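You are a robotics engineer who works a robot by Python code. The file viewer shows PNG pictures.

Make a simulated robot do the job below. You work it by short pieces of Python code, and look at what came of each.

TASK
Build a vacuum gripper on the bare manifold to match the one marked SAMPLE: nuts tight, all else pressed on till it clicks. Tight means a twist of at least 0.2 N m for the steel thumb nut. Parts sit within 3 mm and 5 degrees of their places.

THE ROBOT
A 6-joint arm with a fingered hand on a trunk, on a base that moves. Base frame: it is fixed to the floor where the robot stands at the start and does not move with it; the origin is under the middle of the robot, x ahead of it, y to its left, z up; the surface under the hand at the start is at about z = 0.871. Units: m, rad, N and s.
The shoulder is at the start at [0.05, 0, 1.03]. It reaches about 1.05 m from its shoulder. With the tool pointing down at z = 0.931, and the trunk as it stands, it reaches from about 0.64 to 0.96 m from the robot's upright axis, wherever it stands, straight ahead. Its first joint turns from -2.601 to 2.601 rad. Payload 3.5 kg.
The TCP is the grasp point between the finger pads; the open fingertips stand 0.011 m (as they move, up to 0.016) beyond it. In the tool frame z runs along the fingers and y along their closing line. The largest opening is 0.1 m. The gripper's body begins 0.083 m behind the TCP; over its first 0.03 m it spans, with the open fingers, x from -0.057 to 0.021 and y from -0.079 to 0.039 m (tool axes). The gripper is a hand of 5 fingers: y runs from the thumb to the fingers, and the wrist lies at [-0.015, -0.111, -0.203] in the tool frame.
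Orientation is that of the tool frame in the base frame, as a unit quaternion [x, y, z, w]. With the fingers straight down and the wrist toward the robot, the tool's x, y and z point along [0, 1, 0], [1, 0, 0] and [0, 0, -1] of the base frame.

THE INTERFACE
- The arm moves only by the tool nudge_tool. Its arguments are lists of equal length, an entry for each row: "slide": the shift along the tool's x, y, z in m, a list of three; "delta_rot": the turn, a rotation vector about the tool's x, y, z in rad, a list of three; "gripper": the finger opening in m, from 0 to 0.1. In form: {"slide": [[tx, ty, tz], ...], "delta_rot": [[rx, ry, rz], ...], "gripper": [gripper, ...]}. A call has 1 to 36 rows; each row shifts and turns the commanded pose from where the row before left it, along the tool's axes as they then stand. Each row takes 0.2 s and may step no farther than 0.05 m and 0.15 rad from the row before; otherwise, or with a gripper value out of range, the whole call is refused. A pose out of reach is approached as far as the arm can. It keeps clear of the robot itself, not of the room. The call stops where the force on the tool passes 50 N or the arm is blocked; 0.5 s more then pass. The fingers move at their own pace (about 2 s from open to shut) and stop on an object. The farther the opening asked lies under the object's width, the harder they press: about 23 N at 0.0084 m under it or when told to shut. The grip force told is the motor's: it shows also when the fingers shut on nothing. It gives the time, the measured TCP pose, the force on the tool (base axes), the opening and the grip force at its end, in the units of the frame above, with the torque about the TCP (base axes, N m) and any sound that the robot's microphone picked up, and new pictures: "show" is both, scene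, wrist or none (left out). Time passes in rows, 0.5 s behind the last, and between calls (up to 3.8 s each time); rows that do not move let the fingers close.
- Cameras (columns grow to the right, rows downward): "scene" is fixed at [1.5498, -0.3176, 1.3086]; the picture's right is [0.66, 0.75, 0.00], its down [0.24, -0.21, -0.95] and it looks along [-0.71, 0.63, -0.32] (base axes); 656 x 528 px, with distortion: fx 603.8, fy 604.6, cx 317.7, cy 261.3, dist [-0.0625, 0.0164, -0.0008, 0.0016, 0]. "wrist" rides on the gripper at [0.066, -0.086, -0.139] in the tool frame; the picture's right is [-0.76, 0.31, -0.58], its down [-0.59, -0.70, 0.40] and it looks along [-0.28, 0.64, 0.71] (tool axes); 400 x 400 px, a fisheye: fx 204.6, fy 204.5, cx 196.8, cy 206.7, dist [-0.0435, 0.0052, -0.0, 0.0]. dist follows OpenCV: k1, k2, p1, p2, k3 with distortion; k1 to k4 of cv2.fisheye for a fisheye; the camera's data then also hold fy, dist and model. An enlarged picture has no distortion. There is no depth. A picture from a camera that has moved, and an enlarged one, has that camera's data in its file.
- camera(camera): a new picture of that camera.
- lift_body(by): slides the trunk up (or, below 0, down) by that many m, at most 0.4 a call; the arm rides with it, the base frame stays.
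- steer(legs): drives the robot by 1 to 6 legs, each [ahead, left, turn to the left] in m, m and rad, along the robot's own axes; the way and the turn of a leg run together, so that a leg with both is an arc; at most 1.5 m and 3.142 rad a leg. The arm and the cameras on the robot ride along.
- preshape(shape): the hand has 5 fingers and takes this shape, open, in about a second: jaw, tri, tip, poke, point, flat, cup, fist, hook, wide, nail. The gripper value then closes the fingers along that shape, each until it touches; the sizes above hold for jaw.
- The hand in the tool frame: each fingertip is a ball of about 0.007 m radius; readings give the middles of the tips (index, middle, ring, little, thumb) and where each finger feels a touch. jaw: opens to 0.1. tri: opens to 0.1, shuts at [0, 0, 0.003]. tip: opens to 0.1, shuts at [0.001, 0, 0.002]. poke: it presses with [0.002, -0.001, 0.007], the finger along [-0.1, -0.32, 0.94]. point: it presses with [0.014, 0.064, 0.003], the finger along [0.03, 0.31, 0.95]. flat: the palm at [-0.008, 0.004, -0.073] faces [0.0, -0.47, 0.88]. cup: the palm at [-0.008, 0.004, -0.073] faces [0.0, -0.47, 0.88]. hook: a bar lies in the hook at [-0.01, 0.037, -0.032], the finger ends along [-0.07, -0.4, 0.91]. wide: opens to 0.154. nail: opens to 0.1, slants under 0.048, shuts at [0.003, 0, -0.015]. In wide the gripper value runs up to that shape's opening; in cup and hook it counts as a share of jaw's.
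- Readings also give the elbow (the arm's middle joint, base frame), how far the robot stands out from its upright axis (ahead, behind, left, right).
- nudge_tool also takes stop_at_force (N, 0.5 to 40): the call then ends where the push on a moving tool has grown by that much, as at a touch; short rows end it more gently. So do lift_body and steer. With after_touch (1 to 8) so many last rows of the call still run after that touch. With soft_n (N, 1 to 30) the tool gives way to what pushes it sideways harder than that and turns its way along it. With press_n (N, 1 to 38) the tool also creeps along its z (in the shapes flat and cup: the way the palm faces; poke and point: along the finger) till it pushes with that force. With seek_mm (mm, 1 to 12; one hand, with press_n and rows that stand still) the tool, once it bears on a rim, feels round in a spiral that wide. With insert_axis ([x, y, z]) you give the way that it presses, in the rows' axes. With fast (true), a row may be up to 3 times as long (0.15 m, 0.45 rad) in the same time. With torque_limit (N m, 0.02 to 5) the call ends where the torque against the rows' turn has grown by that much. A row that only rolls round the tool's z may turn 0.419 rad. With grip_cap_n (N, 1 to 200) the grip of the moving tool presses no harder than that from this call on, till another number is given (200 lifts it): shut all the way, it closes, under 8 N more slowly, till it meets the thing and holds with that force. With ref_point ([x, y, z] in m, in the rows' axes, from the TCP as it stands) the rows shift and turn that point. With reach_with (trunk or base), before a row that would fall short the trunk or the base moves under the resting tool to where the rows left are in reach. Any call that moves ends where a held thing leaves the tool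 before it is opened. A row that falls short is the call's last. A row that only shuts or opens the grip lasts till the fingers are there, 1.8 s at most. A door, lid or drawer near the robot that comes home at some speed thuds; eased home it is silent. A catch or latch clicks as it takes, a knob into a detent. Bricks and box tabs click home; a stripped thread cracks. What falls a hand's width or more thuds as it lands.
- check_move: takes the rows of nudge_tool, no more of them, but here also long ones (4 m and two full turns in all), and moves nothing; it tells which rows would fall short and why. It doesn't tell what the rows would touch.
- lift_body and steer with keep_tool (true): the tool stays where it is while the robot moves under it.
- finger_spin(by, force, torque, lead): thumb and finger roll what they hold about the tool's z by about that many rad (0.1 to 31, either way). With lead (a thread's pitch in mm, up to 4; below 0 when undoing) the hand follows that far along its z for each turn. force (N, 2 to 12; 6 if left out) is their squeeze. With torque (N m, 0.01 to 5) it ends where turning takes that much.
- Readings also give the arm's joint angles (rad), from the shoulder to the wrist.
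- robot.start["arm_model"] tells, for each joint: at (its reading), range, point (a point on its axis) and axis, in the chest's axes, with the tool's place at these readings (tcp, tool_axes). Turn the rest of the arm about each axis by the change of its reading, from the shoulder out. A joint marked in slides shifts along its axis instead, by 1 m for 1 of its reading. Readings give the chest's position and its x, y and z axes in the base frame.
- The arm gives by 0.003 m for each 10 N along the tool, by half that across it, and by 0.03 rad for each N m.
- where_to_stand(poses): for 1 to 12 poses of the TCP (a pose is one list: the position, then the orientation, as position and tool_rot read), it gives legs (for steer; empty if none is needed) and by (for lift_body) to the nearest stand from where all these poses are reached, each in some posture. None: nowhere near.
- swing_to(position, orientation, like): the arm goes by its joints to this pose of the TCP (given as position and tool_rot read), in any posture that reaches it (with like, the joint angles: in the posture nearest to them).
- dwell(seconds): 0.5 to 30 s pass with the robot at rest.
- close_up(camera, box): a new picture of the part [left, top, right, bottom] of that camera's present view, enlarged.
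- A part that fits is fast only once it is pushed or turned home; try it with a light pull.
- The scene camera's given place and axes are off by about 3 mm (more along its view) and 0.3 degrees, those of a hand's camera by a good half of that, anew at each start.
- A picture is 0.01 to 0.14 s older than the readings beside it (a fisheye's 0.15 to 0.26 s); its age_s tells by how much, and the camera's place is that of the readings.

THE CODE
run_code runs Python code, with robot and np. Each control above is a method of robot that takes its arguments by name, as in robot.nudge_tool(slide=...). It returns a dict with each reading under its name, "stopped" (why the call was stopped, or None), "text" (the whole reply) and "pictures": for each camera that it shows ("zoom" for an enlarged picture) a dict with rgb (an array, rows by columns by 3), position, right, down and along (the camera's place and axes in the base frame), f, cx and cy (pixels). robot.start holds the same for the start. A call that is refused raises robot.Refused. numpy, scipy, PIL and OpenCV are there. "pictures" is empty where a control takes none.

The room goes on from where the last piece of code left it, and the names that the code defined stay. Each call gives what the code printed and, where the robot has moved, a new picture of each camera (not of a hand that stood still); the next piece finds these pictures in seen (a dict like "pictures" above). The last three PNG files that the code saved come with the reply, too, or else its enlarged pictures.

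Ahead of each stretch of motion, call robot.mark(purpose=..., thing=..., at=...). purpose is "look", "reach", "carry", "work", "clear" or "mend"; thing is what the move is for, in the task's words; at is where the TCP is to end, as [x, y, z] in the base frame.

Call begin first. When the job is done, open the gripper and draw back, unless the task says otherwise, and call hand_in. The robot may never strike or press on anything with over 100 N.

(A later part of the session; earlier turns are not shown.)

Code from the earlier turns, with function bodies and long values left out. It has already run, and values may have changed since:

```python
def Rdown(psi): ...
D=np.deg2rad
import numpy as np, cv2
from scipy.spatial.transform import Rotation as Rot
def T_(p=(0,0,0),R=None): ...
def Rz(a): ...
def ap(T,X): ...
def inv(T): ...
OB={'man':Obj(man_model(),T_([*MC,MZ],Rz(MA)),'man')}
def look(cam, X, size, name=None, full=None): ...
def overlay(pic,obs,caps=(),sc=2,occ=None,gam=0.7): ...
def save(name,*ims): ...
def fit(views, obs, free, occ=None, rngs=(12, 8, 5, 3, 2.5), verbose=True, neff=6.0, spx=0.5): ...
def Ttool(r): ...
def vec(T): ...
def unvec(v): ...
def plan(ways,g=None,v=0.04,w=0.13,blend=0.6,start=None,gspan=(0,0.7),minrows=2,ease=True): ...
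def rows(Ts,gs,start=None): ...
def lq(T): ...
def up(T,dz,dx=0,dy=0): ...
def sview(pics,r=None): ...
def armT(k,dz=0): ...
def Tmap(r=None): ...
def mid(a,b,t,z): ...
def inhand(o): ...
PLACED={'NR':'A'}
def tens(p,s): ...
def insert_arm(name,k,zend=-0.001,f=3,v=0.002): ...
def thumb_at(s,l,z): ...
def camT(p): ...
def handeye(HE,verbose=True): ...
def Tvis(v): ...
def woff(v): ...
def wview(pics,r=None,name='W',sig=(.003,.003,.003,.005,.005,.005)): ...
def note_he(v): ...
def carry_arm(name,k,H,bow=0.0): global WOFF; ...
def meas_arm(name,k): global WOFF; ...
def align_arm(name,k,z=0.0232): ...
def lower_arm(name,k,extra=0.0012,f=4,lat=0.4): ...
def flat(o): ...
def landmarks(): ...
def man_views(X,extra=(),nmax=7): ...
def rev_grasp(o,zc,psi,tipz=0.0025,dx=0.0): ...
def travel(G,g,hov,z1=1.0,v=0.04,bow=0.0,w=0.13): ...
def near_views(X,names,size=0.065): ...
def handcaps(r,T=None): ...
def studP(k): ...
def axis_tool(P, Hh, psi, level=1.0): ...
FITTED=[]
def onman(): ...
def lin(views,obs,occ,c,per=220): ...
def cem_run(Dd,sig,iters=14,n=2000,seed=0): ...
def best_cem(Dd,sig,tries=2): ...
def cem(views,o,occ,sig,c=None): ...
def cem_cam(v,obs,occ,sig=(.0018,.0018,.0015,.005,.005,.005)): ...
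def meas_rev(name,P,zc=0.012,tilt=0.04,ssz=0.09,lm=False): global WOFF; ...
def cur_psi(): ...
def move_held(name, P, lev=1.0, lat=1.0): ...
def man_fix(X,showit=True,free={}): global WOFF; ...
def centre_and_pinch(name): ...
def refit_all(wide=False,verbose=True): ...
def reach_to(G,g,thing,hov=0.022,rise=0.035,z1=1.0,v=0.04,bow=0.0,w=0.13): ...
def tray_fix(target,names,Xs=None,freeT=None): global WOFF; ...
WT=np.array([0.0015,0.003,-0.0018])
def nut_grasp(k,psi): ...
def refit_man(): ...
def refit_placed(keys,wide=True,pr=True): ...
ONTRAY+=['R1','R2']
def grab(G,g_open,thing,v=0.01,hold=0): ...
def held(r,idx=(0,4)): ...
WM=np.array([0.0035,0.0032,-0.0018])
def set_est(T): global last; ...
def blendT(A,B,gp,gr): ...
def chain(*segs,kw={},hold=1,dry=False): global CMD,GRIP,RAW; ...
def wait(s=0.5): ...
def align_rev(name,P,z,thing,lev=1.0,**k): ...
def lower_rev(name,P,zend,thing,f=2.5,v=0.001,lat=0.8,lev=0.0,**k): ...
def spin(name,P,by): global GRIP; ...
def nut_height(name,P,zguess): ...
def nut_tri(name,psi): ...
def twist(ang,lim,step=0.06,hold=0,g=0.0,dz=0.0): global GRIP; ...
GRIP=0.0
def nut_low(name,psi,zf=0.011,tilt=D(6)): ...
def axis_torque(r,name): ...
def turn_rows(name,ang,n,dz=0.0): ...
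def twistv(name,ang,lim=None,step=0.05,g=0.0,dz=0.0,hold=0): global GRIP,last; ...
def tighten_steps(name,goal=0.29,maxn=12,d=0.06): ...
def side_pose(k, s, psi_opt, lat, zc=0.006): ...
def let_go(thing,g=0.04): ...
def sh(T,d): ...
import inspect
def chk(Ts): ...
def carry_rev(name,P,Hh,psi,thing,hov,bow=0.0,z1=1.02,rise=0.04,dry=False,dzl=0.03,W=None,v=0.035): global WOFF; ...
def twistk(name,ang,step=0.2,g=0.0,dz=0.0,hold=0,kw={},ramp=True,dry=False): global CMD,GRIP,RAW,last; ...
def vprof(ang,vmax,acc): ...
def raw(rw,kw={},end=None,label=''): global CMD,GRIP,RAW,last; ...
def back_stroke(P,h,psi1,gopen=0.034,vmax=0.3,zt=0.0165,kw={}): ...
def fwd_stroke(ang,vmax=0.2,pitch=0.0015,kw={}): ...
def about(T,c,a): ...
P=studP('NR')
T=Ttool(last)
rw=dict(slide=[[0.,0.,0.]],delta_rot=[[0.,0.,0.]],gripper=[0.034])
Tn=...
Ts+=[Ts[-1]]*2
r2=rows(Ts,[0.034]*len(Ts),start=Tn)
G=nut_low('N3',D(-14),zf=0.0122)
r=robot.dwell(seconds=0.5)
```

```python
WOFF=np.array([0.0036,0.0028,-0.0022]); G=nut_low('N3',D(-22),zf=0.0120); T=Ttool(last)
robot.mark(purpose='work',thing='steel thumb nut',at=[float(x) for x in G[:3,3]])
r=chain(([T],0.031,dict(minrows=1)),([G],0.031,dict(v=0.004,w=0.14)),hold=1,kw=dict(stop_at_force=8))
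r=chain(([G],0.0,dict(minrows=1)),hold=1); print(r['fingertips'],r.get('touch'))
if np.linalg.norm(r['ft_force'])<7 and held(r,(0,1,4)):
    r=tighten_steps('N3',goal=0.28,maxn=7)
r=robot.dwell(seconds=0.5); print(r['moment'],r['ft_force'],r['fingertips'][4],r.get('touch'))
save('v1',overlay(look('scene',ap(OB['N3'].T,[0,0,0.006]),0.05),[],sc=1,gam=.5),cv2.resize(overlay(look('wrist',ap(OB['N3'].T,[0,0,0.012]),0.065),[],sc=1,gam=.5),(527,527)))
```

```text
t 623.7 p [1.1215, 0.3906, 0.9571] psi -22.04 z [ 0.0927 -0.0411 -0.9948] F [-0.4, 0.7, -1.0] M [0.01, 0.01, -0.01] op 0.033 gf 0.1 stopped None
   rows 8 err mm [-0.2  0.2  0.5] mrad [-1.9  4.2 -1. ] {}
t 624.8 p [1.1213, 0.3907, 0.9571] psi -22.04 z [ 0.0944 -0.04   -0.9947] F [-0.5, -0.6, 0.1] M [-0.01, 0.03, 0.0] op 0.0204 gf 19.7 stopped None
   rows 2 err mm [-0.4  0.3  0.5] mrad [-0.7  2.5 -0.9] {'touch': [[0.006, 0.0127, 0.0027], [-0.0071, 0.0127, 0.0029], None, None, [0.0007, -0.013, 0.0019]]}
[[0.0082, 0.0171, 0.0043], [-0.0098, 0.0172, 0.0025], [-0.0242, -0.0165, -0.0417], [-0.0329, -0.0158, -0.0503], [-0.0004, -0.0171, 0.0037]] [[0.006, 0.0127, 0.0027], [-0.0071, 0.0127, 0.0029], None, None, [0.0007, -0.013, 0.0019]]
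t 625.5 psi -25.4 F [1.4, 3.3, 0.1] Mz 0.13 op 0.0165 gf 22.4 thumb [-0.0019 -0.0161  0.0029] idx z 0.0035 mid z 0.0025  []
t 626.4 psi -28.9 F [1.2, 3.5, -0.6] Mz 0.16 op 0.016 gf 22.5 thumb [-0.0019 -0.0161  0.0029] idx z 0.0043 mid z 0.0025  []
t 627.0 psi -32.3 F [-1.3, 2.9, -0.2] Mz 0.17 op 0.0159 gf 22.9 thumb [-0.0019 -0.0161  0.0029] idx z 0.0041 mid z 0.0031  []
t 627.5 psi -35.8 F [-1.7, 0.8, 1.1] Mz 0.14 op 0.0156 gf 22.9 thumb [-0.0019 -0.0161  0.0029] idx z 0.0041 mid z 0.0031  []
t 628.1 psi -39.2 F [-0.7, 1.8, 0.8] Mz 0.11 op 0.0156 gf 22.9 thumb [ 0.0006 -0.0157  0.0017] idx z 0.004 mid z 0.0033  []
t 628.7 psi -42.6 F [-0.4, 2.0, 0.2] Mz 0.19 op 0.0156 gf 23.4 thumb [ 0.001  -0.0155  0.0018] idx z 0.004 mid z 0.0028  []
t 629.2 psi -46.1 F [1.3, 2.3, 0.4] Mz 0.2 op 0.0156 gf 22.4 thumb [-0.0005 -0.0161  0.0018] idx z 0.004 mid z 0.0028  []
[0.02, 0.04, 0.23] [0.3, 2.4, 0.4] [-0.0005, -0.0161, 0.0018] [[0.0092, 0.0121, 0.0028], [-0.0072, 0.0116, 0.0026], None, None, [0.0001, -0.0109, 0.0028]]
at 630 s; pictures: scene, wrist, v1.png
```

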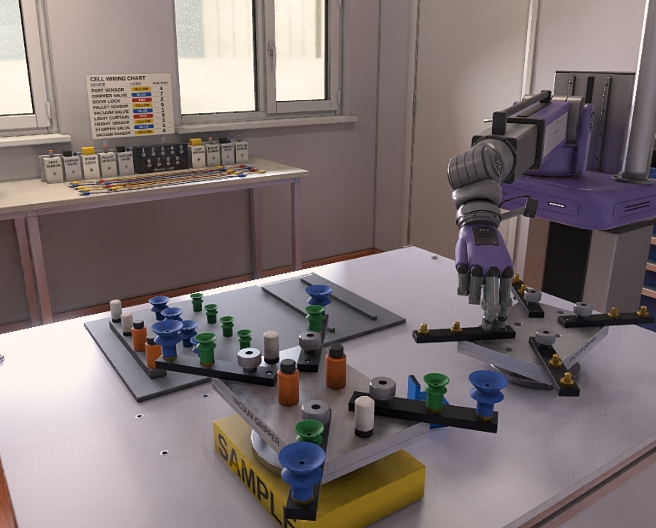

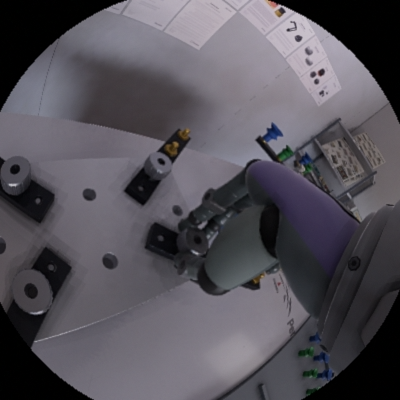

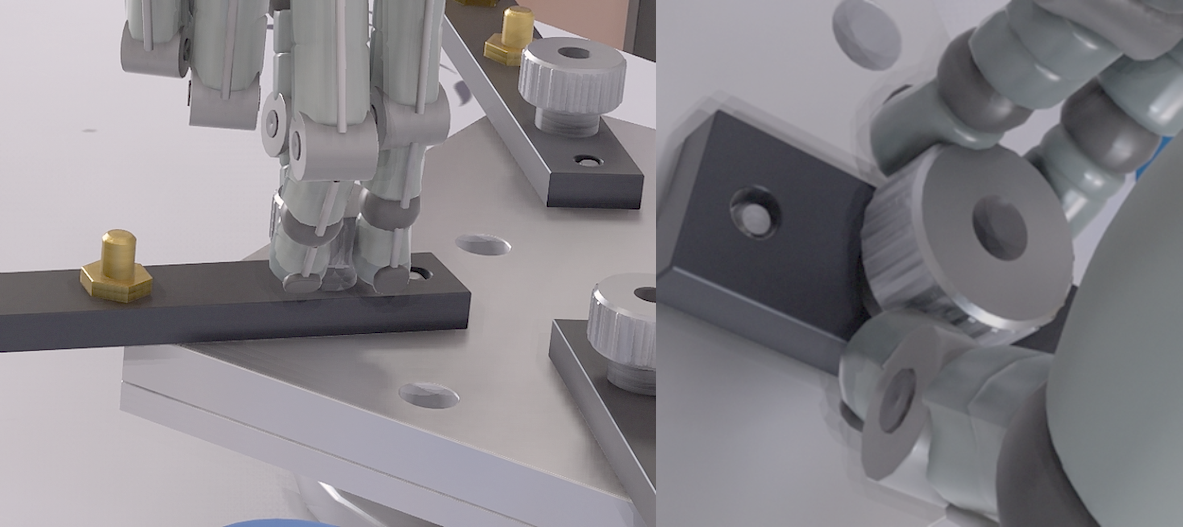

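```python
for i in range(6):
    r=twistv('N3',0.045,step=0.06); f=np.array(r['fingertips'])
    if r['moment'][2]>=0.285 or f[4,2]<-0.001 or np.hypot(*r['ft_force'][:2])>9: break
r=robot.dwell(seconds=0.5); print(r['moment'],r['ft_force'],r['fingertips'][4],r.get('touch'))
save('v1',overlay(look('scene',ap(OB['N3'].T,[0,0,0.006]),0.05),[],sc=1,gam=.5),cv2.resize(overlay(look('wrist',ap(OB['N3'].T,[0,0,0.012]),0.065),[],sc=1,gam=.5),(527,527)))
```

```text
t 630.2 psi -48.7 F [2.4, 3.6, -0.1] Mz 0.2 op 0.0157 gf 22.9 thumb [-0.0005 -0.0161  0.0018] idx z 0.004 mid z 0.0028  []
t 630.8 psi -51.2 F [2.5, 3.4, -0.2] Mz 0.27 op 0.0157 gf 22.9 thumb [-0.0005 -0.0161  0.0018] idx z 0.0039 mid z 0.0028  []
t 631.2 psi -53.8 F [3.2, 3.1, -0.5] Mz 0.28 op 0.0157 gf 23.2 thumb [-0.0005 -0.016   0.0021] idx z 0.0039 mid z 0.0028  []
t 631.9 psi -56.4 F [1.6, 4.6, 0.3] Mz 0.32 op 0.0157 gf 22.9 thumb [ 0.0003 -0.0156  0.0022] idx z 0.0039 mid z 0.0028  []
[0.06, 0.03, 0.31] [1.8, 3.8, -0.1] [0.0003, -0.0156, 0.0022] [[0.0069, 0.0111, 0.0037], [-0.008, 0.0124, 0.0026], None, None, [0.0003, -0.0117, 0.003]]
at 632 s; pictures: scene, wrist, v1.png
```

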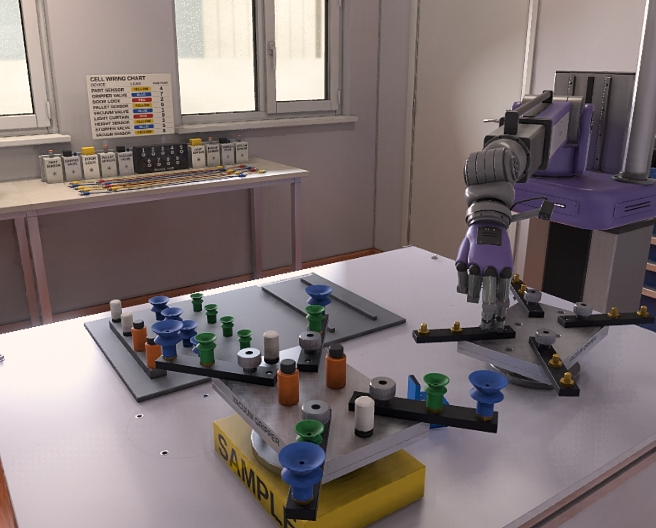

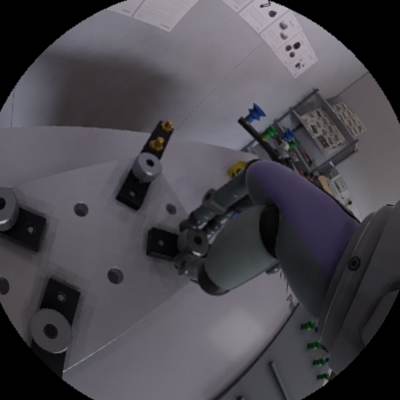

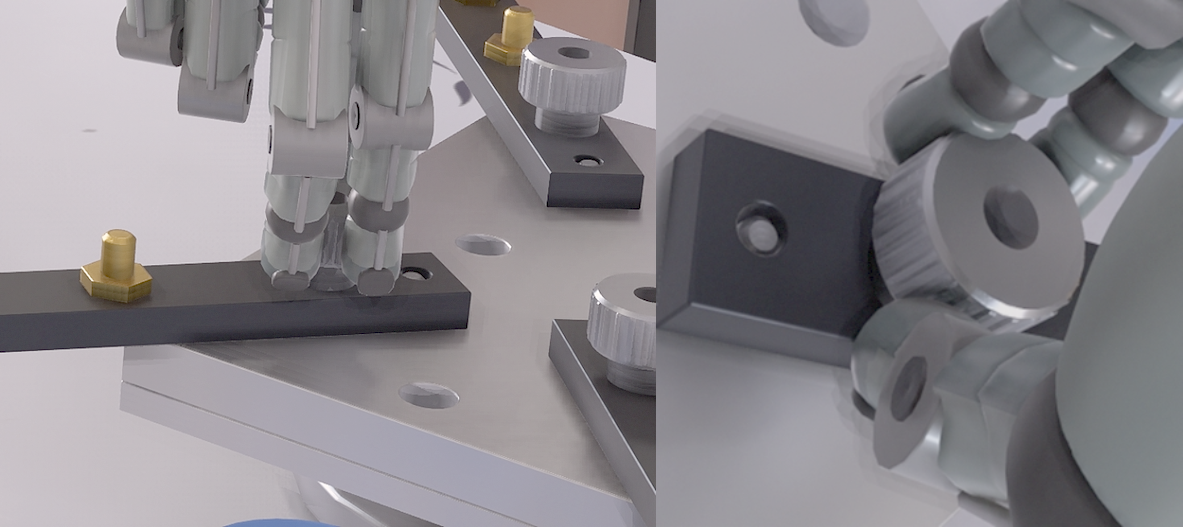

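```python
r=let_go('steel thumb nut',0.04)
refit_man(); refit_placed(['NL','NR','FL','FR'])
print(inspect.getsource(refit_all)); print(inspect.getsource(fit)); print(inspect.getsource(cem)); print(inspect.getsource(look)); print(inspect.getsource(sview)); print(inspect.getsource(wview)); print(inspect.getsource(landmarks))
save('v1',overlay(look('scene',[0.73,0.11,0.89],0.3),[OB[k] for k in ONTRAY],sc=1.5,gam=.5))
```

```text
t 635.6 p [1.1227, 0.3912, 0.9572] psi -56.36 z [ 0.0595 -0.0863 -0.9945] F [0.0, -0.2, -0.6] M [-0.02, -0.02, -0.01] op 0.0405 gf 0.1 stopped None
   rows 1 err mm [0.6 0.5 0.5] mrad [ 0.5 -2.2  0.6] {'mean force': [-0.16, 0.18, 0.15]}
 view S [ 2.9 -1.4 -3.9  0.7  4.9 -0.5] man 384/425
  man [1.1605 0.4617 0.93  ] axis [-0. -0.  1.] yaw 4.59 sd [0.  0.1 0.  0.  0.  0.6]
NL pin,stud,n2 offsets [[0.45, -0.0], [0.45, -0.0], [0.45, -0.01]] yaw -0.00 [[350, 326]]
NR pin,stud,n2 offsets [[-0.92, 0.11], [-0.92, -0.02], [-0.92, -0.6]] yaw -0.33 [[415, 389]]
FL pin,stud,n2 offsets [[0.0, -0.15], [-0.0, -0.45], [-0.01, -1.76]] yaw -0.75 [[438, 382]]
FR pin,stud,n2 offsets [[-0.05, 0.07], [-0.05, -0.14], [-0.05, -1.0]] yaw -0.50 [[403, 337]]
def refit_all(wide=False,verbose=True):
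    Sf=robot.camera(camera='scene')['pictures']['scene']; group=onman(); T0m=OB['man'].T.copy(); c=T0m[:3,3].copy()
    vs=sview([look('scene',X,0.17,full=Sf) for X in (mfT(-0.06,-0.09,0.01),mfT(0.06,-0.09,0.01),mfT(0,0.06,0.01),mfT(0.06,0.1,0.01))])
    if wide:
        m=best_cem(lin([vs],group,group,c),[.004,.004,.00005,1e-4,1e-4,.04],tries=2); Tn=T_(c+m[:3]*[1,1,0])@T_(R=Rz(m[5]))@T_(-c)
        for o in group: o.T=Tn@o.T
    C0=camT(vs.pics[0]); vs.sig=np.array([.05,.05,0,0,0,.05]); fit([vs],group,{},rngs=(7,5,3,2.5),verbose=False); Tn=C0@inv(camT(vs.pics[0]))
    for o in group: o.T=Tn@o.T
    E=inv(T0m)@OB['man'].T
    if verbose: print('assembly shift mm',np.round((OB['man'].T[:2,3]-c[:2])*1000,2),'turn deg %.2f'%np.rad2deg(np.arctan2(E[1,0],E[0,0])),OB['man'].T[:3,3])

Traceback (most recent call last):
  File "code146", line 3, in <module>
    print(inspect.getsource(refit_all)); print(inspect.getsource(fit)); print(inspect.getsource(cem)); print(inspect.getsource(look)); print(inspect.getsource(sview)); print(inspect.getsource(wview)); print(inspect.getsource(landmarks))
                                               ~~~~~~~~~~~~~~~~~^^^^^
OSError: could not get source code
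at 636 s; pictures: scene, wrist, 1394_zoom.png, 1395_zoom.png, 1396_zoom.png
```

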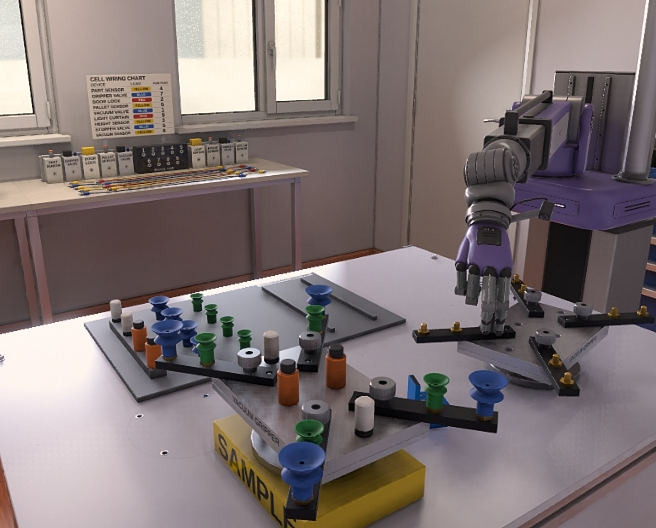

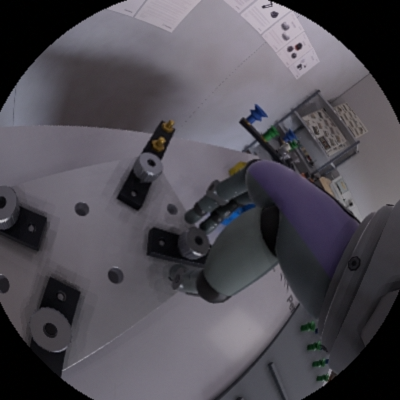

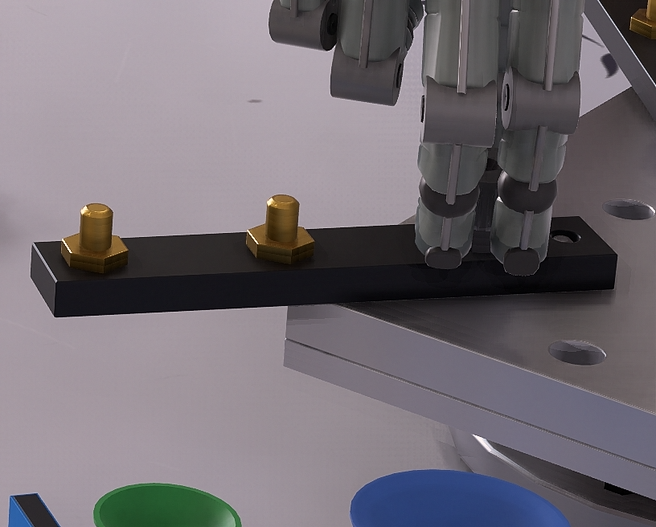

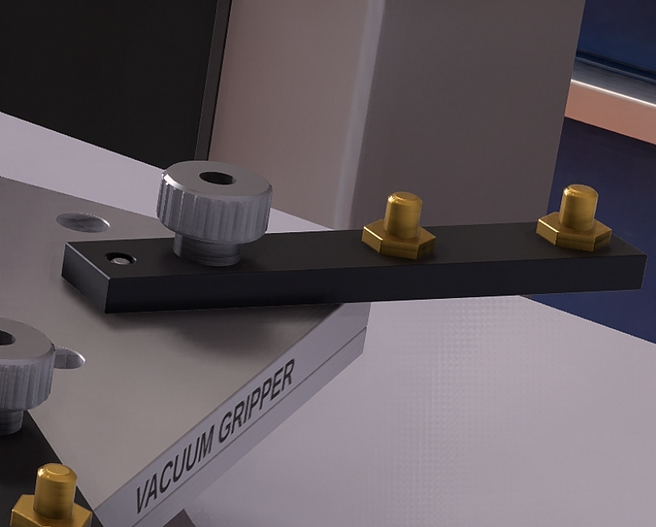

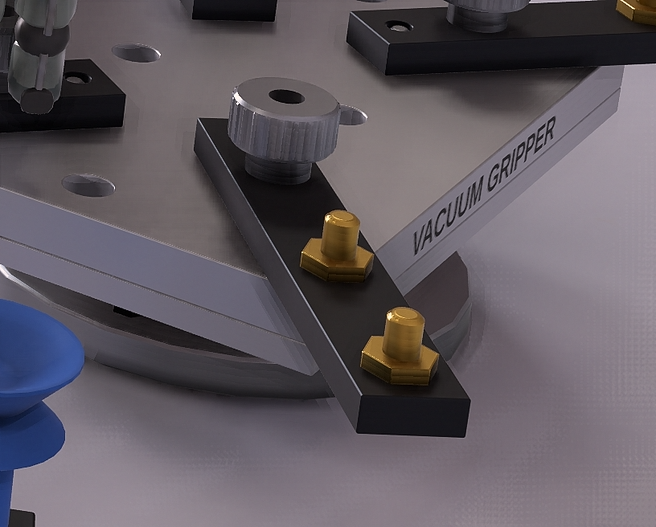

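```python
def refit_tray(wide=True):
    Sf=robot.camera(camera='scene')['pictures']['scene']; group=[OB[k] for k in ONTRAY]; c=np.array([0.73,0.2,0.8765]); T0={o.name:o.T.copy() for o in group}
    vs=sview([look('scene',X,0.2,full=Sf) for X in ([0.69,0.07,0.9],[0.72,0.16,0.89],[0.74,0.37,0.88])])
    if wide:
        m=best_cem(lin([vs],group,group,c),[.003,.003,.00005,1e-4,1e-4,.01],tries=2); Tn=T_(c+m[:3]*[1,1,0])@T_(R=Rz(m[5]))@T_(-c)
        for o in group: o.T=Tn@o.T
    C0=camT(vs.pics[0]); vs.sig=np.array([.05,.05,0,0,0,.05]); s=fit([vs],group,{},rngs=(6,4,3,2.5),verbose=False); Tn=C0@inv(camT(vs.pics[0]))
    for o in group: o.T=Tn@o.T
    print({k[1]:'%d/%d'%(a[1],a[0]) for k,a in s.items()}); print({o.name:np.round((o.T[:3,3]-T0[o.name][:3,3])*1000,1).tolist() for o in group})
    vs=sview([look('scene',X,0.2,full=Sf) for X in ([0.69,0.07,0.9],[0.74,0.37,0.88])])
    save('v1',*[overlay(p,group,sc=1.2,gam=.5) for p in vs.pics])
refit_tray()
```

```text
{'G1': '583/604', 'B1': '641/706', 'G2': '294/316', 'B2': '467/722', 'B3': '489/762', 'B4': '338/627', 'V1': '240/249', 'S1': '170/207', 'V2': '329/469', 'S2': '153/194', 'G3': '283/304', 'G4': '286/347', 'R1': '138/202', 'R2': '210/256'}
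{'G1': [-0.0, 2.4, 0.0], 'B1': [0.1, 2.4, 0.0], 'G2': [0.0, 2.6, 0.0], 'B2': [0.2, 2.6, 0.0], 'G3': [0.0, 2.7, 0.0], 'B3': [0.2, 2.7, 0.0], 'G4': [0.0, 2.8, 0.0], 'B4': [0.2, 2.8, 0.0], 'V1': [0.3, 2.7, 0.0], 'S1': [0.3, 2.4, 0.0], 'V2': [0.4, 2.8, 0.0], 'S2': [0.3, 2.5, 0.0], 'R1': [-0.5, 2.7, 0.0], 'R2': [-0.3, 2.7, 0.0]}
at 636 s; pictures: v1.png
```

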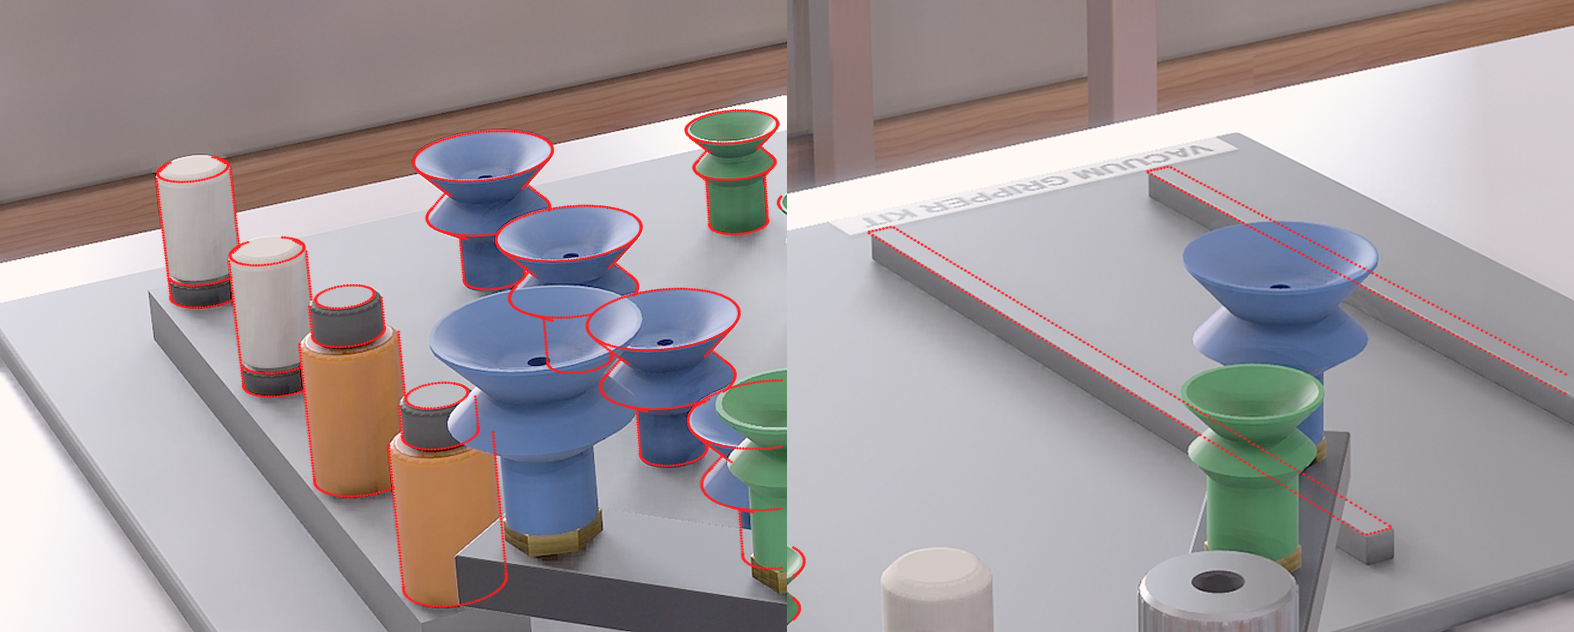

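```python
SN={1:0.0755,2:0.1237}
def nipP(k,i): return ap(OB[PLACED[k]].T,[SN[i],0,0])
def cupG(name,psi,zc,tilt=0.0,P=None,W=None):
    R=Rdown(psi)@Rot.from_rotvec([-tilt,0,0]).as_matrix(); p=OB[name].T[:3,3] if P is None else P
    return T_(p+[0,0,zc]-(WOFF if W is None else W)-R@np.array([-0.0003,0.0003,0.003]),R)
WOFF=WT.copy()
pss=[-160,-145,-130,-115,-100,-85,-70,-55,-40]
print('psi',pss)
for n in ('G1','G2','G3','G4'): print(n,[round(lq(cupG(n,D(p),0.0228))[0],3) for p in pss])
for t in (0,8,10,12,14):
    print('tilt',t,[round(min(lq(cupG(n,D(p),0.026,D(t)))[0] for p in range(-120,-70,2)),3) for n in ('B1','B2','B3','B4')])
for k in ('FL','FR','NR','NL'):
    for i in (1,2):
        print(k,i,np.round(nipP(k,i),4),'dir %.0f'%np.rad2deg(np.arctan2(armT(k)[1,0],armT(k)[0,0])),[round(lq(cupG('G1',D(p),0.014+0.024,P=nipP(k,i)))[0],3) for p in pss])
print(last['robot x, y, heading'],last['stands out'],[k for k in robot.start.keys()])
```

```text
psi [-160, -145, -130, -115, -100, -85, -70, -55, -40]
G1 [np.float64(0.838), np.float64(0.816), np.float64(0.8), np.float64(0.792), np.float64(0.793), np.float64(0.802), np.float64(0.819), np.float64(0.843), np.float64(0.87)]
G2 [np.float64(0.843), np.float64(0.819), np.float64(0.802), np.float64(0.792), np.float64(0.79), np.float64(0.798), np.float64(0.813), np.float64(0.834), np.float64(0.861)]
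G3 [np.float64(0.853), np.float64(0.828), np.float64(0.809), np.float64(0.797), np.float64(0.793), np.float64(0.798), np.float64(0.811), np.float64(0.831), np.float64(0.856)]
G4 [np.float64(0.867), np.float64(0.841), np.float64(0.821), np.float64(0.806), np.float64(0.8), np.float64(0.803), np.float64(0.814), np.float64(0.832), np.float64(0.856)]
tilt 0 [np.float64(0.861), np.float64(0.86), np.float64(0.862), np.float64(0.869)]
tilt 8 [np.float64(0.835), np.float64(0.834), np.float64(0.837), np.float64(0.844)]
tilt 10 [np.float64(0.83), np.float64(0.828), np.float64(0.831), np.float64(0.838)]
tilt 12 [np.float64(0.824), np.float64(0.822), np.float64(0.825), np.float64(0.832)]
tilt 14 [np.float64(0.819), np.float64(0.817), np.float64(0.82), np.float64(0.827)]
FL 1 [1.2262 0.5728 0.93  ] dir 55 [np.float64(0.673), np.float64(0.645), np.float64(0.615), np.float64(0.587), np.float64(0.563), np.float64(0.544), np.float64(0.533), np.float64(0.53), np.float64(0.537)]
FL 2 [1.2545 0.6119 0.93  ] dir 55 [np.float64(0.67), np.float64(0.642), np.float64(0.613), np.float64(0.584), np.float64(0.558), np.float64(0.537), np.float64(0.524), np.float64(0.519), np.float64(0.523)]
FR 1 [1.2419 0.3613 0.93  ] dir -46 [np.float64(0.839), np.float64(0.81), np.float64(0.781), np.float64(0.755), np.float64(0.734), np.float64(0.72), np.float64(0.714), np.float64(0.717), np.float64(0.728)]
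FR 2 [1.2752 0.3265 0.93  ] dir -46 [np.float64(0.887), np.float64(0.858), np.float64(0.829), np.float64(0.803), np.float64(0.782), np.float64(0.767), np.float64(0.761), np.float64(0.763), np.float64(0.774)]
NR 1 [1.096  0.3508 0.93  ] dir -125 [np.float64(0.767), np.float64(0.738), np.float64(0.711), np.float64(0.688), np.float64(0.671), np.float64(0.662), np.float64(0.661), np.float64(0.67), np.float64(0.686)]
NR 2 [1.0681 0.3116 0.93  ] dir -125 [np.float64(0.789), np.float64(0.76), np.float64(0.734), np.float64(0.712), np.float64(0.696), np.float64(0.689), np.float64(0.69), np.float64(0.7), np.float64(0.718)]
NL 1 [1.0784 0.5621 0.93  ] dir 134 [np.float64(0.58), np.float64(0.551), np.float64(0.522), np.float64(0.497), np.float64(0.476), np.float64(0.463), np.float64(0.459), np.float64(0.465), np.float64(0.479)]
NL 2 [1.0448 0.5965 0.93  ] dir 134 [np.float64(0.533), np.float64(0.503), np.float64(0.475), np.float64(0.449), np.float64(0.429), np.float64(0.417), np.float64(0.414), np.float64(0.42), np.float64(0.436)]
[0.8297, 1.12, -1.703] [0.739, 0.333, 0.427, 0.31] ['stopped', 'text', 'clock', 'position', 'tool_rot', 'ft_force', 'moment', 'opening', 'grasp_force', 'shape', 'fingertips', 'joint angles', 'elbow', 'trunk travel left (down, up)', 'robot x, y, heading', 'stands out', 'chest position', 'chest axes', 'pictures', 'arm_model']
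at 636 s; pictures: none, as the robot has not moved
```

```python
print(list(OB.keys()))
RAD={'G':(0.0125,0.029),'B':(0.018,0.0355),'V':(0.011,0.046),'S':(0.009,0.036),'N':(0.013,0.021)}
def obstacles(skip=()):
    ob=[('sampleB1',0.998,0.176,0.02,1.023),('sampleB2',1.274,0.147,0.02,1.023),('sampleG1',1.033,0.142,0.018,1.016),('sampleG2',1.234,0.121,0.018,1.016),('sample',1.125,0.052,0.135,1.02),('bracket',1.13,0.22,0.04,0.925)]
    for n in list(ONTRAY)+list(FITTED):
        if n in skip or n[0]=='R': continue
        r_,h_=RAD[n[0]]; p=OB[n].T[:3,3]; ob.append((n,p[0],p[1],r_,p[2]+h_))
    for k in PLACED:
        for i in (1,2):
            if (k,i) in skip: continue
            p=nipP(k,i); ob.append((k+str(i),p[0],p[1],0.005,p[2]+0.0235))
        for s in np.arange(0,0.135,0.012):
            p=ap(OB[PLACED[k]].T,[s,0,0]); ob.append((k,p[0],p[1],0.013,0.94))
    p=OB['man'].T[:3,3]; ob.append(('plate',p[0],p[1],0.12,0.93))
    return ob
def hand_spheres(g,heldn=None):
    y=g/2+0.007; S=[]
    for x in (0.009,-0.009):
        S+=[(x,y,0.004,0.0075),(x,y+0.004,0.009,0.0045),(x,y+0.006,-0.008,0.008),(x,y+0.013,-0.022,0.009),(x,y+0.016,-0.045,0.010),(x,y*0.5+0.022,-0.07,0.012)]
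    S+=[(0,-y,0.003,0.008),(0,-y-0.005,0.009,0.0045),(0,-y-0.011,-0.016,0.011),(0,-y*0.7-0.022,-0.045,0.013),(0,-0.045,-0.08,0.024)]
    S+=[(-0.024,-0.017,-0.04,0.008),(-0.033,-0.016,-0.049,0.008),(-0.03,0.005,-0.028,0.01),(-0.032,0.022,-0.03,0.011),(-0.046,0.015,-0.04,0.011),(-0.02,0.0,-0.10,0.04),(0.066,-0.086,-0.139,0.03)]
    if heldn: r_,h_=RAD[heldn[0]]; S+=[(0,0,HZ[heldn[0]]-0.008,0.0085),(0,0,HZ[heldn[0]]-0.02,r_)]
    return np.array(S)
HZ={'G':0.026,'B':0.029,'V':0.03,'S':0.028}
def clearance(Ts,g,heldn=None,skip=(),top=4):
    ob=obstacles(skip); A=np.array([o[1:] for o in ob]); S=hand_spheres(g,heldn); res={}
    Tl=[]
    for a,b in zip([Ttool(last)]+list(Ts[:-1]),Ts): Tl+=[unvec((vec(a)+vec(b))/2),b]
    for j,T in enumerate(Tl):
        Q=ap(T,S[:,:3])+WOFF; dh=np.hypot(Q[:,None,0]-A[None,:,0],Q[:,None,1]-A[None,:,1])-A[None,:,2]; dz=Q[:,None,2]-A[None,:,3]
        d=np.where((dh<0)&(dz<0),np.maximum(dh,dz),np.hypot(np.maximum(dh,0),np.maximum(dz,0)))-S[:,3:4]; m=d.min(0)
        for o,x in zip(ob,m):
            if x<res.get(o[0],(9,0))[0]: res[o[0]]=(x,j//2)
    return [(k,round(v[0]*1000,1),v[1]) for k,v in sorted(res.items(),key=lambda kv:kv[1][0])[:top]]
def go_ways(G,hov,rise,z1,bow=0.0,zin=0.04,T=None):
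    T=Ttool(last) if T is None else T; v0=vec(T); v1=vec(G); zt=G[2,3]+hov
    return [up(T,rise),up(mid(v0,v1,0.15,z1),0,0,bow*0.55),up(mid(v0,v1,0.5,z1),0,0,bow),up(mid(v0,v1,0.85,max(zt+zin,min(z1,zt+0.07))),0,0,bow*0.5),mid(v0,v1,0.995,zt+zin*0.5),up(G,hov)]
WOFF=np.array([0.0,0.0025,-0.002]); G=cupG('G4',D(-103),0.0228)
ways=go_ways(G,0.022,0.03,0.995,bow=0.035)
Ts=chain((ways,0.04,dict(v=0.04,w=0.13,blend=0.5)),hold=3,dry=True); print(clearance(Ts,0.04,top=6))
```

```text
['man', 'A', 'B', 'C', 'D', 'N1', 'G1', 'B1', 'N2', 'G2', 'B2', 'N3', 'G3', 'B3', 'N4', 'G4', 'B4', 'V1', 'S1', 'V2', 'S2', 'R1', 'R2']
rows 16 L 0.617..0.799 q6max 0.93 every row is in reach
[('N3', np.float64(4.5), 0), ('NR', np.float64(12.5), 0), ('G4', np.float64(13.7), 12), ('plate', np.float64(13.7), 0), ('B4', np.float64(17.2), 12), ('NR1', np.float64(23.1), 1)]
at 636 s; pictures: scene, wrist
```

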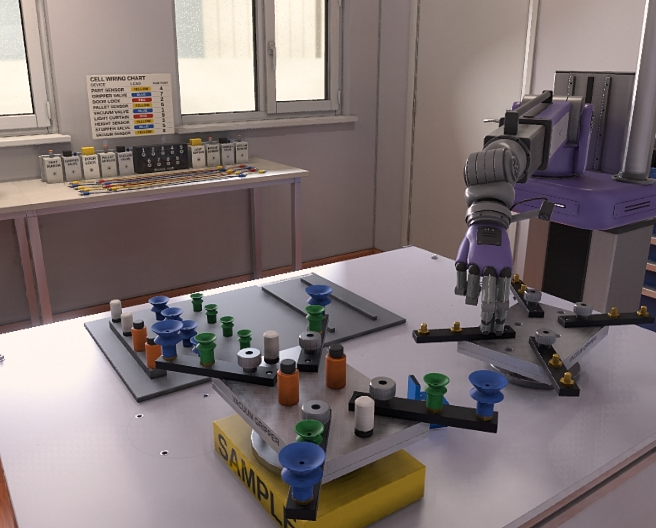

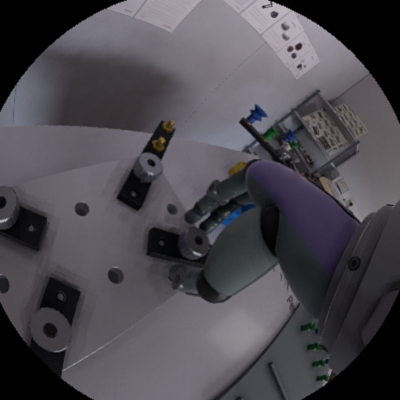

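```python
def goto(G,g,thing,purpose,hov,z1,rise=0.028,bow=0.0,heldn=None,zin=0.04,v=0.04,w=0.13,dry=False,minclr=0.008,skip=(),vr=0.012,at=None,kw={}):
    T=Ttool(last); T1=up(T,rise*0.75); ways=go_ways(G,hov,rise*0.6,z1,bow,zin,T=T1)
    segs=(([T1],None,dict(v=vr,ease=False)),(ways,g,dict(v=v,w=w,blend=0.5,gspan=(0.2,0.8),ease=True)))
    import io,contextlib
    buf=io.StringIO()
    with contextlib.redirect_stdout(buf): Ts=chain(*segs,hold=3,dry=True)
    n0=len(plan([T1],None,v=vr,ease=False)[0]); gg=max(GRIP,g or 0,0.03 if heldn else 0)
    last0=dict(last); set_est(Ts[n0]); cl=clearance(Ts[n0+1:],gg,heldn,skip=tuple(skip)+((heldn,) if heldn else ())); globals()['last']=last0
    print(buf.getvalue().strip(),[(k,float(x),j) for k,x,j in cl])
    if dry: return Ts
    assert cl[0][1]>=minclr*1000,'too close'
    robot.mark(purpose=purpose,thing=thing,at=[float(x) for x in (G[:3,3] if at is None else at)])
    return chain(*segs,hold=3,kw=kw)
def cup_fix(n,extra=()):
    names=[k for k in ONTRAY if k[0] in 'GB' and np.linalg.norm(OB[k].T[:2,3]-OB[n].T[:2,3])<0.15]; names.sort(key=lambda k:np.linalg.norm(OB[k].T[:2,3]-OB[n].T[:2,3]))
    return tray_fix(n,names+list(extra))
r=goto(G,0.04,'green cup','reach',0.022,0.995,bow=0.035)
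v=cup_fix('G4')
```

```text
rows 18 L 0.617..0.799 q6max 0.94 every row is in reach [('G4', 13.7, 11), ('B4', 17.2, 11), ('N3', 19.5, 0), ('NR1', 28.0, 1)]
t 639.3 p [0.8326, 0.1632, 0.9264] psi -102.74 z [ 0.0024  0.0038 -1.    ] F [0.3, -0.5, -0.1] M [0.06, -0.02, -0.01] op 0.0405 gf 0.0 stopped None
   rows 18 err mm [-1.7  0.3  0.1] mrad [ 3.7 -2.4  4.5] {'mean force': [-0.07, -0.31, -0.05]}
cam [  0.2   1.8   1.6   5.9 -10.5   3.2] {'G4': '206/229', 'B4': '173/203', 'B3': '14/196'} WOFF [-0.5  0.7 -3.5] target in hand [ 0.6 -1.6 46.3]
at 639 s; pictures: scene, wrist, v1.png
```

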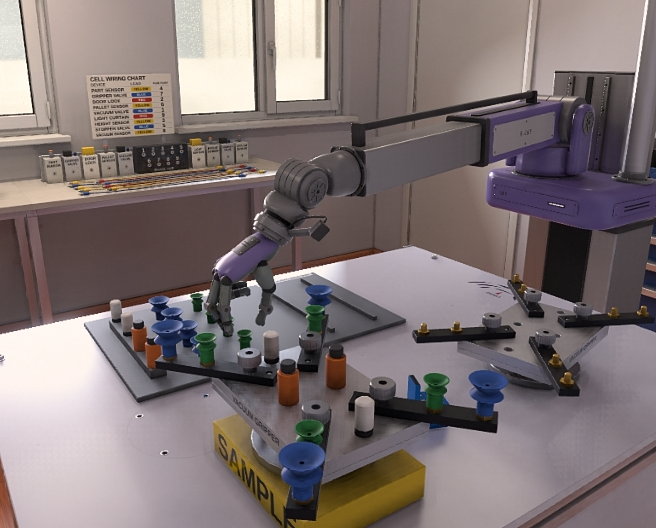

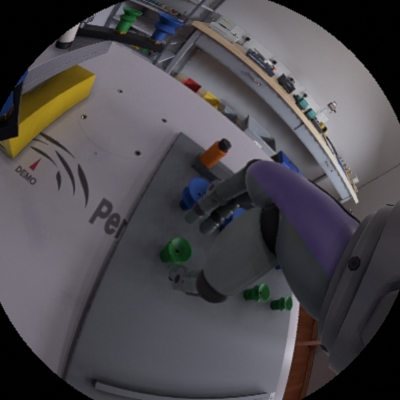

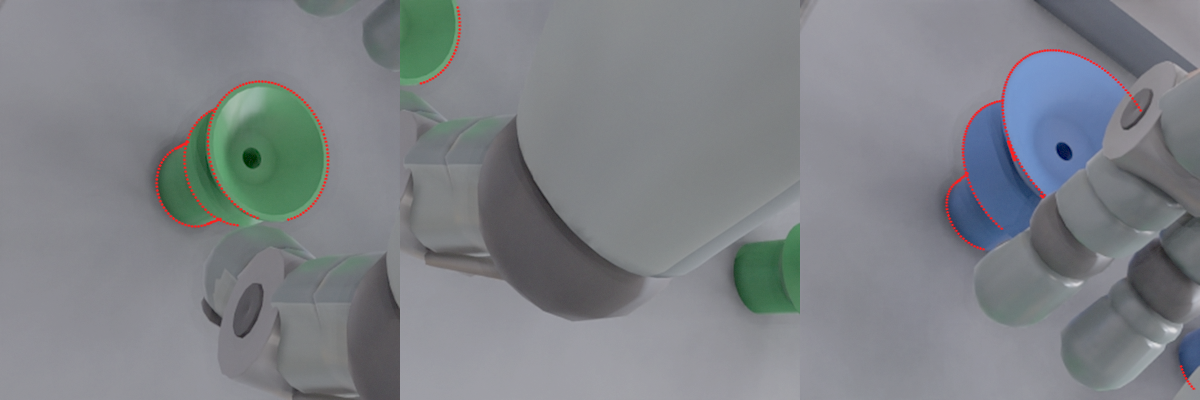

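```python
def in_hand_fit(n,zc=0.02,tl=0.05,useS=True,dz=0.0008,pos=0.0015):
    o=OB[n]; X=ap(o.T,[0,0,zc]); vw=wview([look('wrist',X,0.075)]); vw.sig=np.array([2e-4,2e-4,3e-4,5e-4,5e-4,5e-4]); V_=[vw]
    if useS: vs=sview([look('scene',X,0.09)]); vs.caps=vw.caps; V_.append(vs)
    c=cem(V_,o,[o],[pos,pos,dz,tl,tl,0],c=Tmap()[:3,3]); s=fit(V_,[o],{n:[.003,.003,.002,.1,.1,0]},occ=[o],rngs=(5,3,2.5,2.5),verbose=False)
    Hh=inhand(o); print('cem',c,{k[0]:'%d/%d'%(a[1],a[0]) for k,a in s.items()},'in hand',np.round(Hh[:3,3]*1000,1),np.round(np.rad2deg(Hh[:2,2]),1),'world tilt',np.round(np.rad2deg(o.T[:2,2]),1),'z',round(o.T[2,3],4))
    ims=[overlay(vw.pics[0],[o],vw.caps,sc=1.3,gam=.5)]
    if useS: ims.append(overlay(vs.pics[0],[o],vs.caps,sc=1,gam=.6))
    save('v1',*ims); return Hh
WOFF=np.array([-0.0002,0.001,-0.003]); G=cupG('G4',D(-103),0.0228)
r=grab(G,0.038,'green cup',hold=3); print(held(r,(0,1,4)),r['fingertips'])
Hh=in_hand_fit('G4')
```

```text
t 642.6 p [0.8341, 0.1644, 0.9039] psi -102.63 z [ 0.0024  0.0038 -1.    ] F [1.0, 0.9, -0.7] M [0.03, -0.02, -0.02] op 0.0153 gf 22.8 stopped None
   rows 9 err mm [-0.4 -0.  -1.4] mrad [ 3.7 -2.4  6.5] {'mean force': [-0.01, 0.5, 0.35], 'touch': [[0.0068, 0.0087, 0.0029], [-0.0096, 0.0116, 0.0031], None, None, [-0.0004, -0.0087, 0.0013]]}
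True [[0.0095, 0.0099, 0.0028], [-0.0121, 0.0158, 0.0042], [-0.0227, -0.0194, -0.0493], [-0.0311, -0.0175, -0.0599], [0.001, -0.0131, 0.0016]]
cem [ -2.5  -0.5   0.6   4.5 -57.2  -0. ] {'W': '66/78', 'S': '73/127'} in hand [-1.1  0.9 24.8] [-2.3  1.5] world tilt [-2.6 -1. ] z 0.8772
at 643 s; pictures: scene, wrist, v1.png
```

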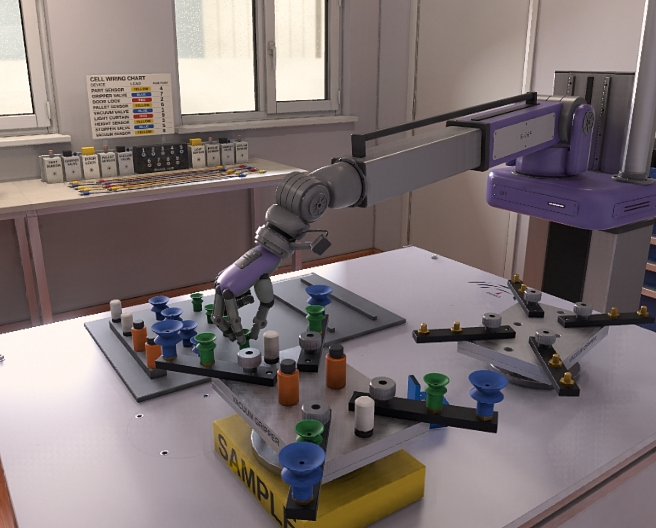

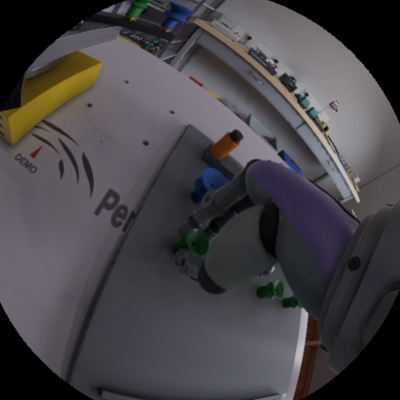

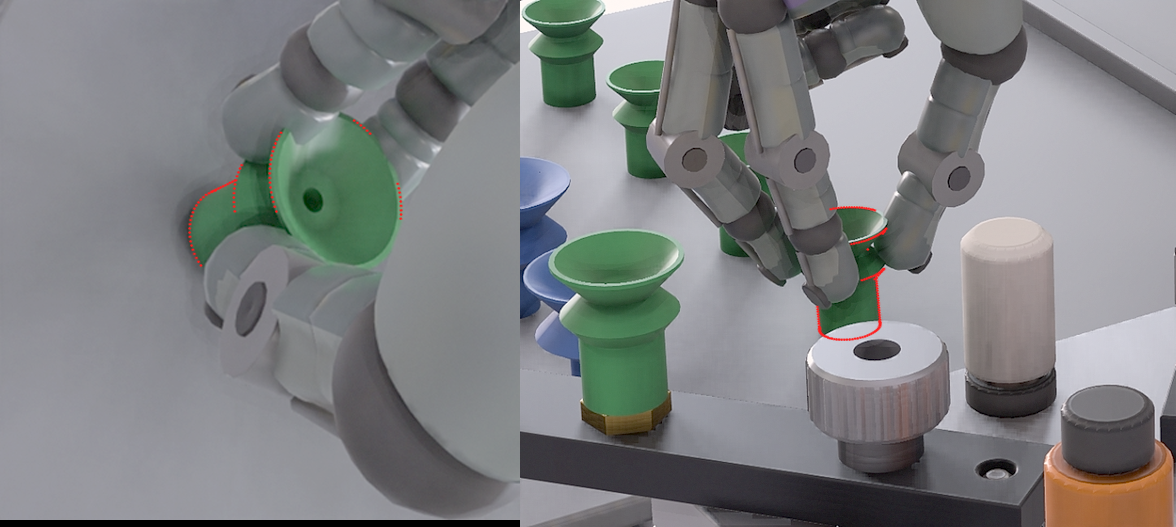

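```python
def carry_cup(n,P,Hh,psi,thing,hov=0.030,z1=1.03,bow=0.0,W=None,lev=1.0,dry=False,skip=(),rise=0.04,zin=0.035,v=0.035,w=0.12,minclr=0.006):
    global WOFF
    W0=WOFF.copy(); WOFF=(WM if W is None else W).copy(); Tp=axis_tool(P+[0,0,hov],Hh,psi,lev)
    try: r=goto(Tp,None,thing,'carry',0.0,z1,rise=rise,bow=bow,heldn=n,zin=zin,v=v,w=w,dry=dry,skip=skip,at=up(Tp,-hov+0.014)[:3,3],minclr=minclr)
    except Exception as e: WOFF=W0; raise
    if dry: WOFF=W0; return r
    OB[n].T=Tmap()@Hh
    if n in ONTRAY: ONTRAY.remove(n)
    return r
P=nipP('FR',1); WM=np.array([0.0033,0.0026,-0.0021])
Ts=carry_cup('G4',P,Hh,D(-128),'green cup',z1=1.02,bow=0.06,dry=True,skip=(('FR',1),))
```

```text
rows 24 L 0.695..0.798 q6max 1.46 every row is in reach [('FR', 18.2, 16), ('plate', 29.6, 16), ('N2', 30.7, 15), ('FR2', 35.5, 16)]
at 643 s; pictures: scene, wrist
```

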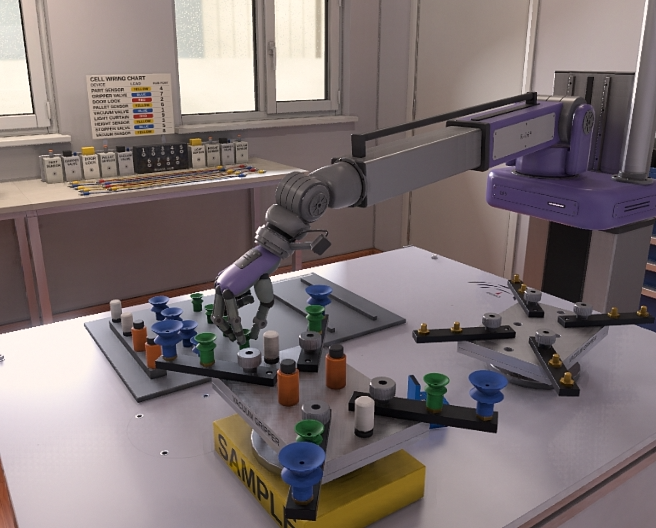

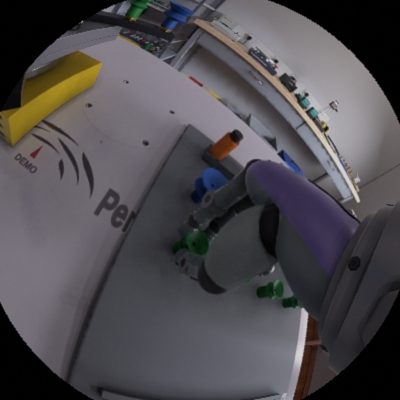

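```python
r=carry_cup('G4',P,Hh,D(-128),'green cup',z1=1.02,bow=0.06,skip=(('FR',1),))
print(held(last,(0,1,4)),last['fingertips'])
vw,vs=meas_rev('G4',nipP('FR',1),zc=0.008,lm=True)
```

```text
rows 24 L 0.695..0.798 q6max 1.46 every row is in reach [('FR', 18.2, 16), ('plate', 29.6, 16), ('N2', 30.7, 15), ('FR2', 35.5, 16)]
t 648.0 p [1.2424, 0.3577, 0.9862] psi -127.93 z [-0.0436  0.0023 -0.999 ] F [0.5, -0.3, -0.3] M [-0.02, -0.03, 0.0] op 0.0111 gf 16.5 stopped None
   rows 24 err mm [ 1.2 -0.9 -0.6] mrad [-1.9 -3.8  0.8] {'mean force': [0.15, 0.02, -0.17], 'touch': [[0.0056, 0.0056, 0.0021], [-0.0082, 0.0125, 0.0019], None, None, [-0.001, -0.0101, 0.0012]]}
True [[0.0081, 0.008, 0.0021], [-0.0078, 0.0136, 0.0023], [-0.0229, -0.0191, -0.0549], [-0.032, -0.0169, -0.0624], [0.0003, -0.0149, 0.0023]]
cam [ 1.1  1.3  1.8 -2.9  0.7  0.3] cem [ -0.1   2.2   1.2 -23.1  50.4  -0. ] inliers {'W': '57/64', 'S': '102/131'} landmarks 4533/5303 WOFF [ 2.4  1.1 -3.6] strain [-0.2 -0.   0.2]
offset mm [-1.58 -0.51 29.65] tilt deg [2.91 2.95] in hand [-3.1  0.6 23.4] [-1.7 -2.7]
at 648 s; pictures: scene, wrist, v1.png, v2.png
```

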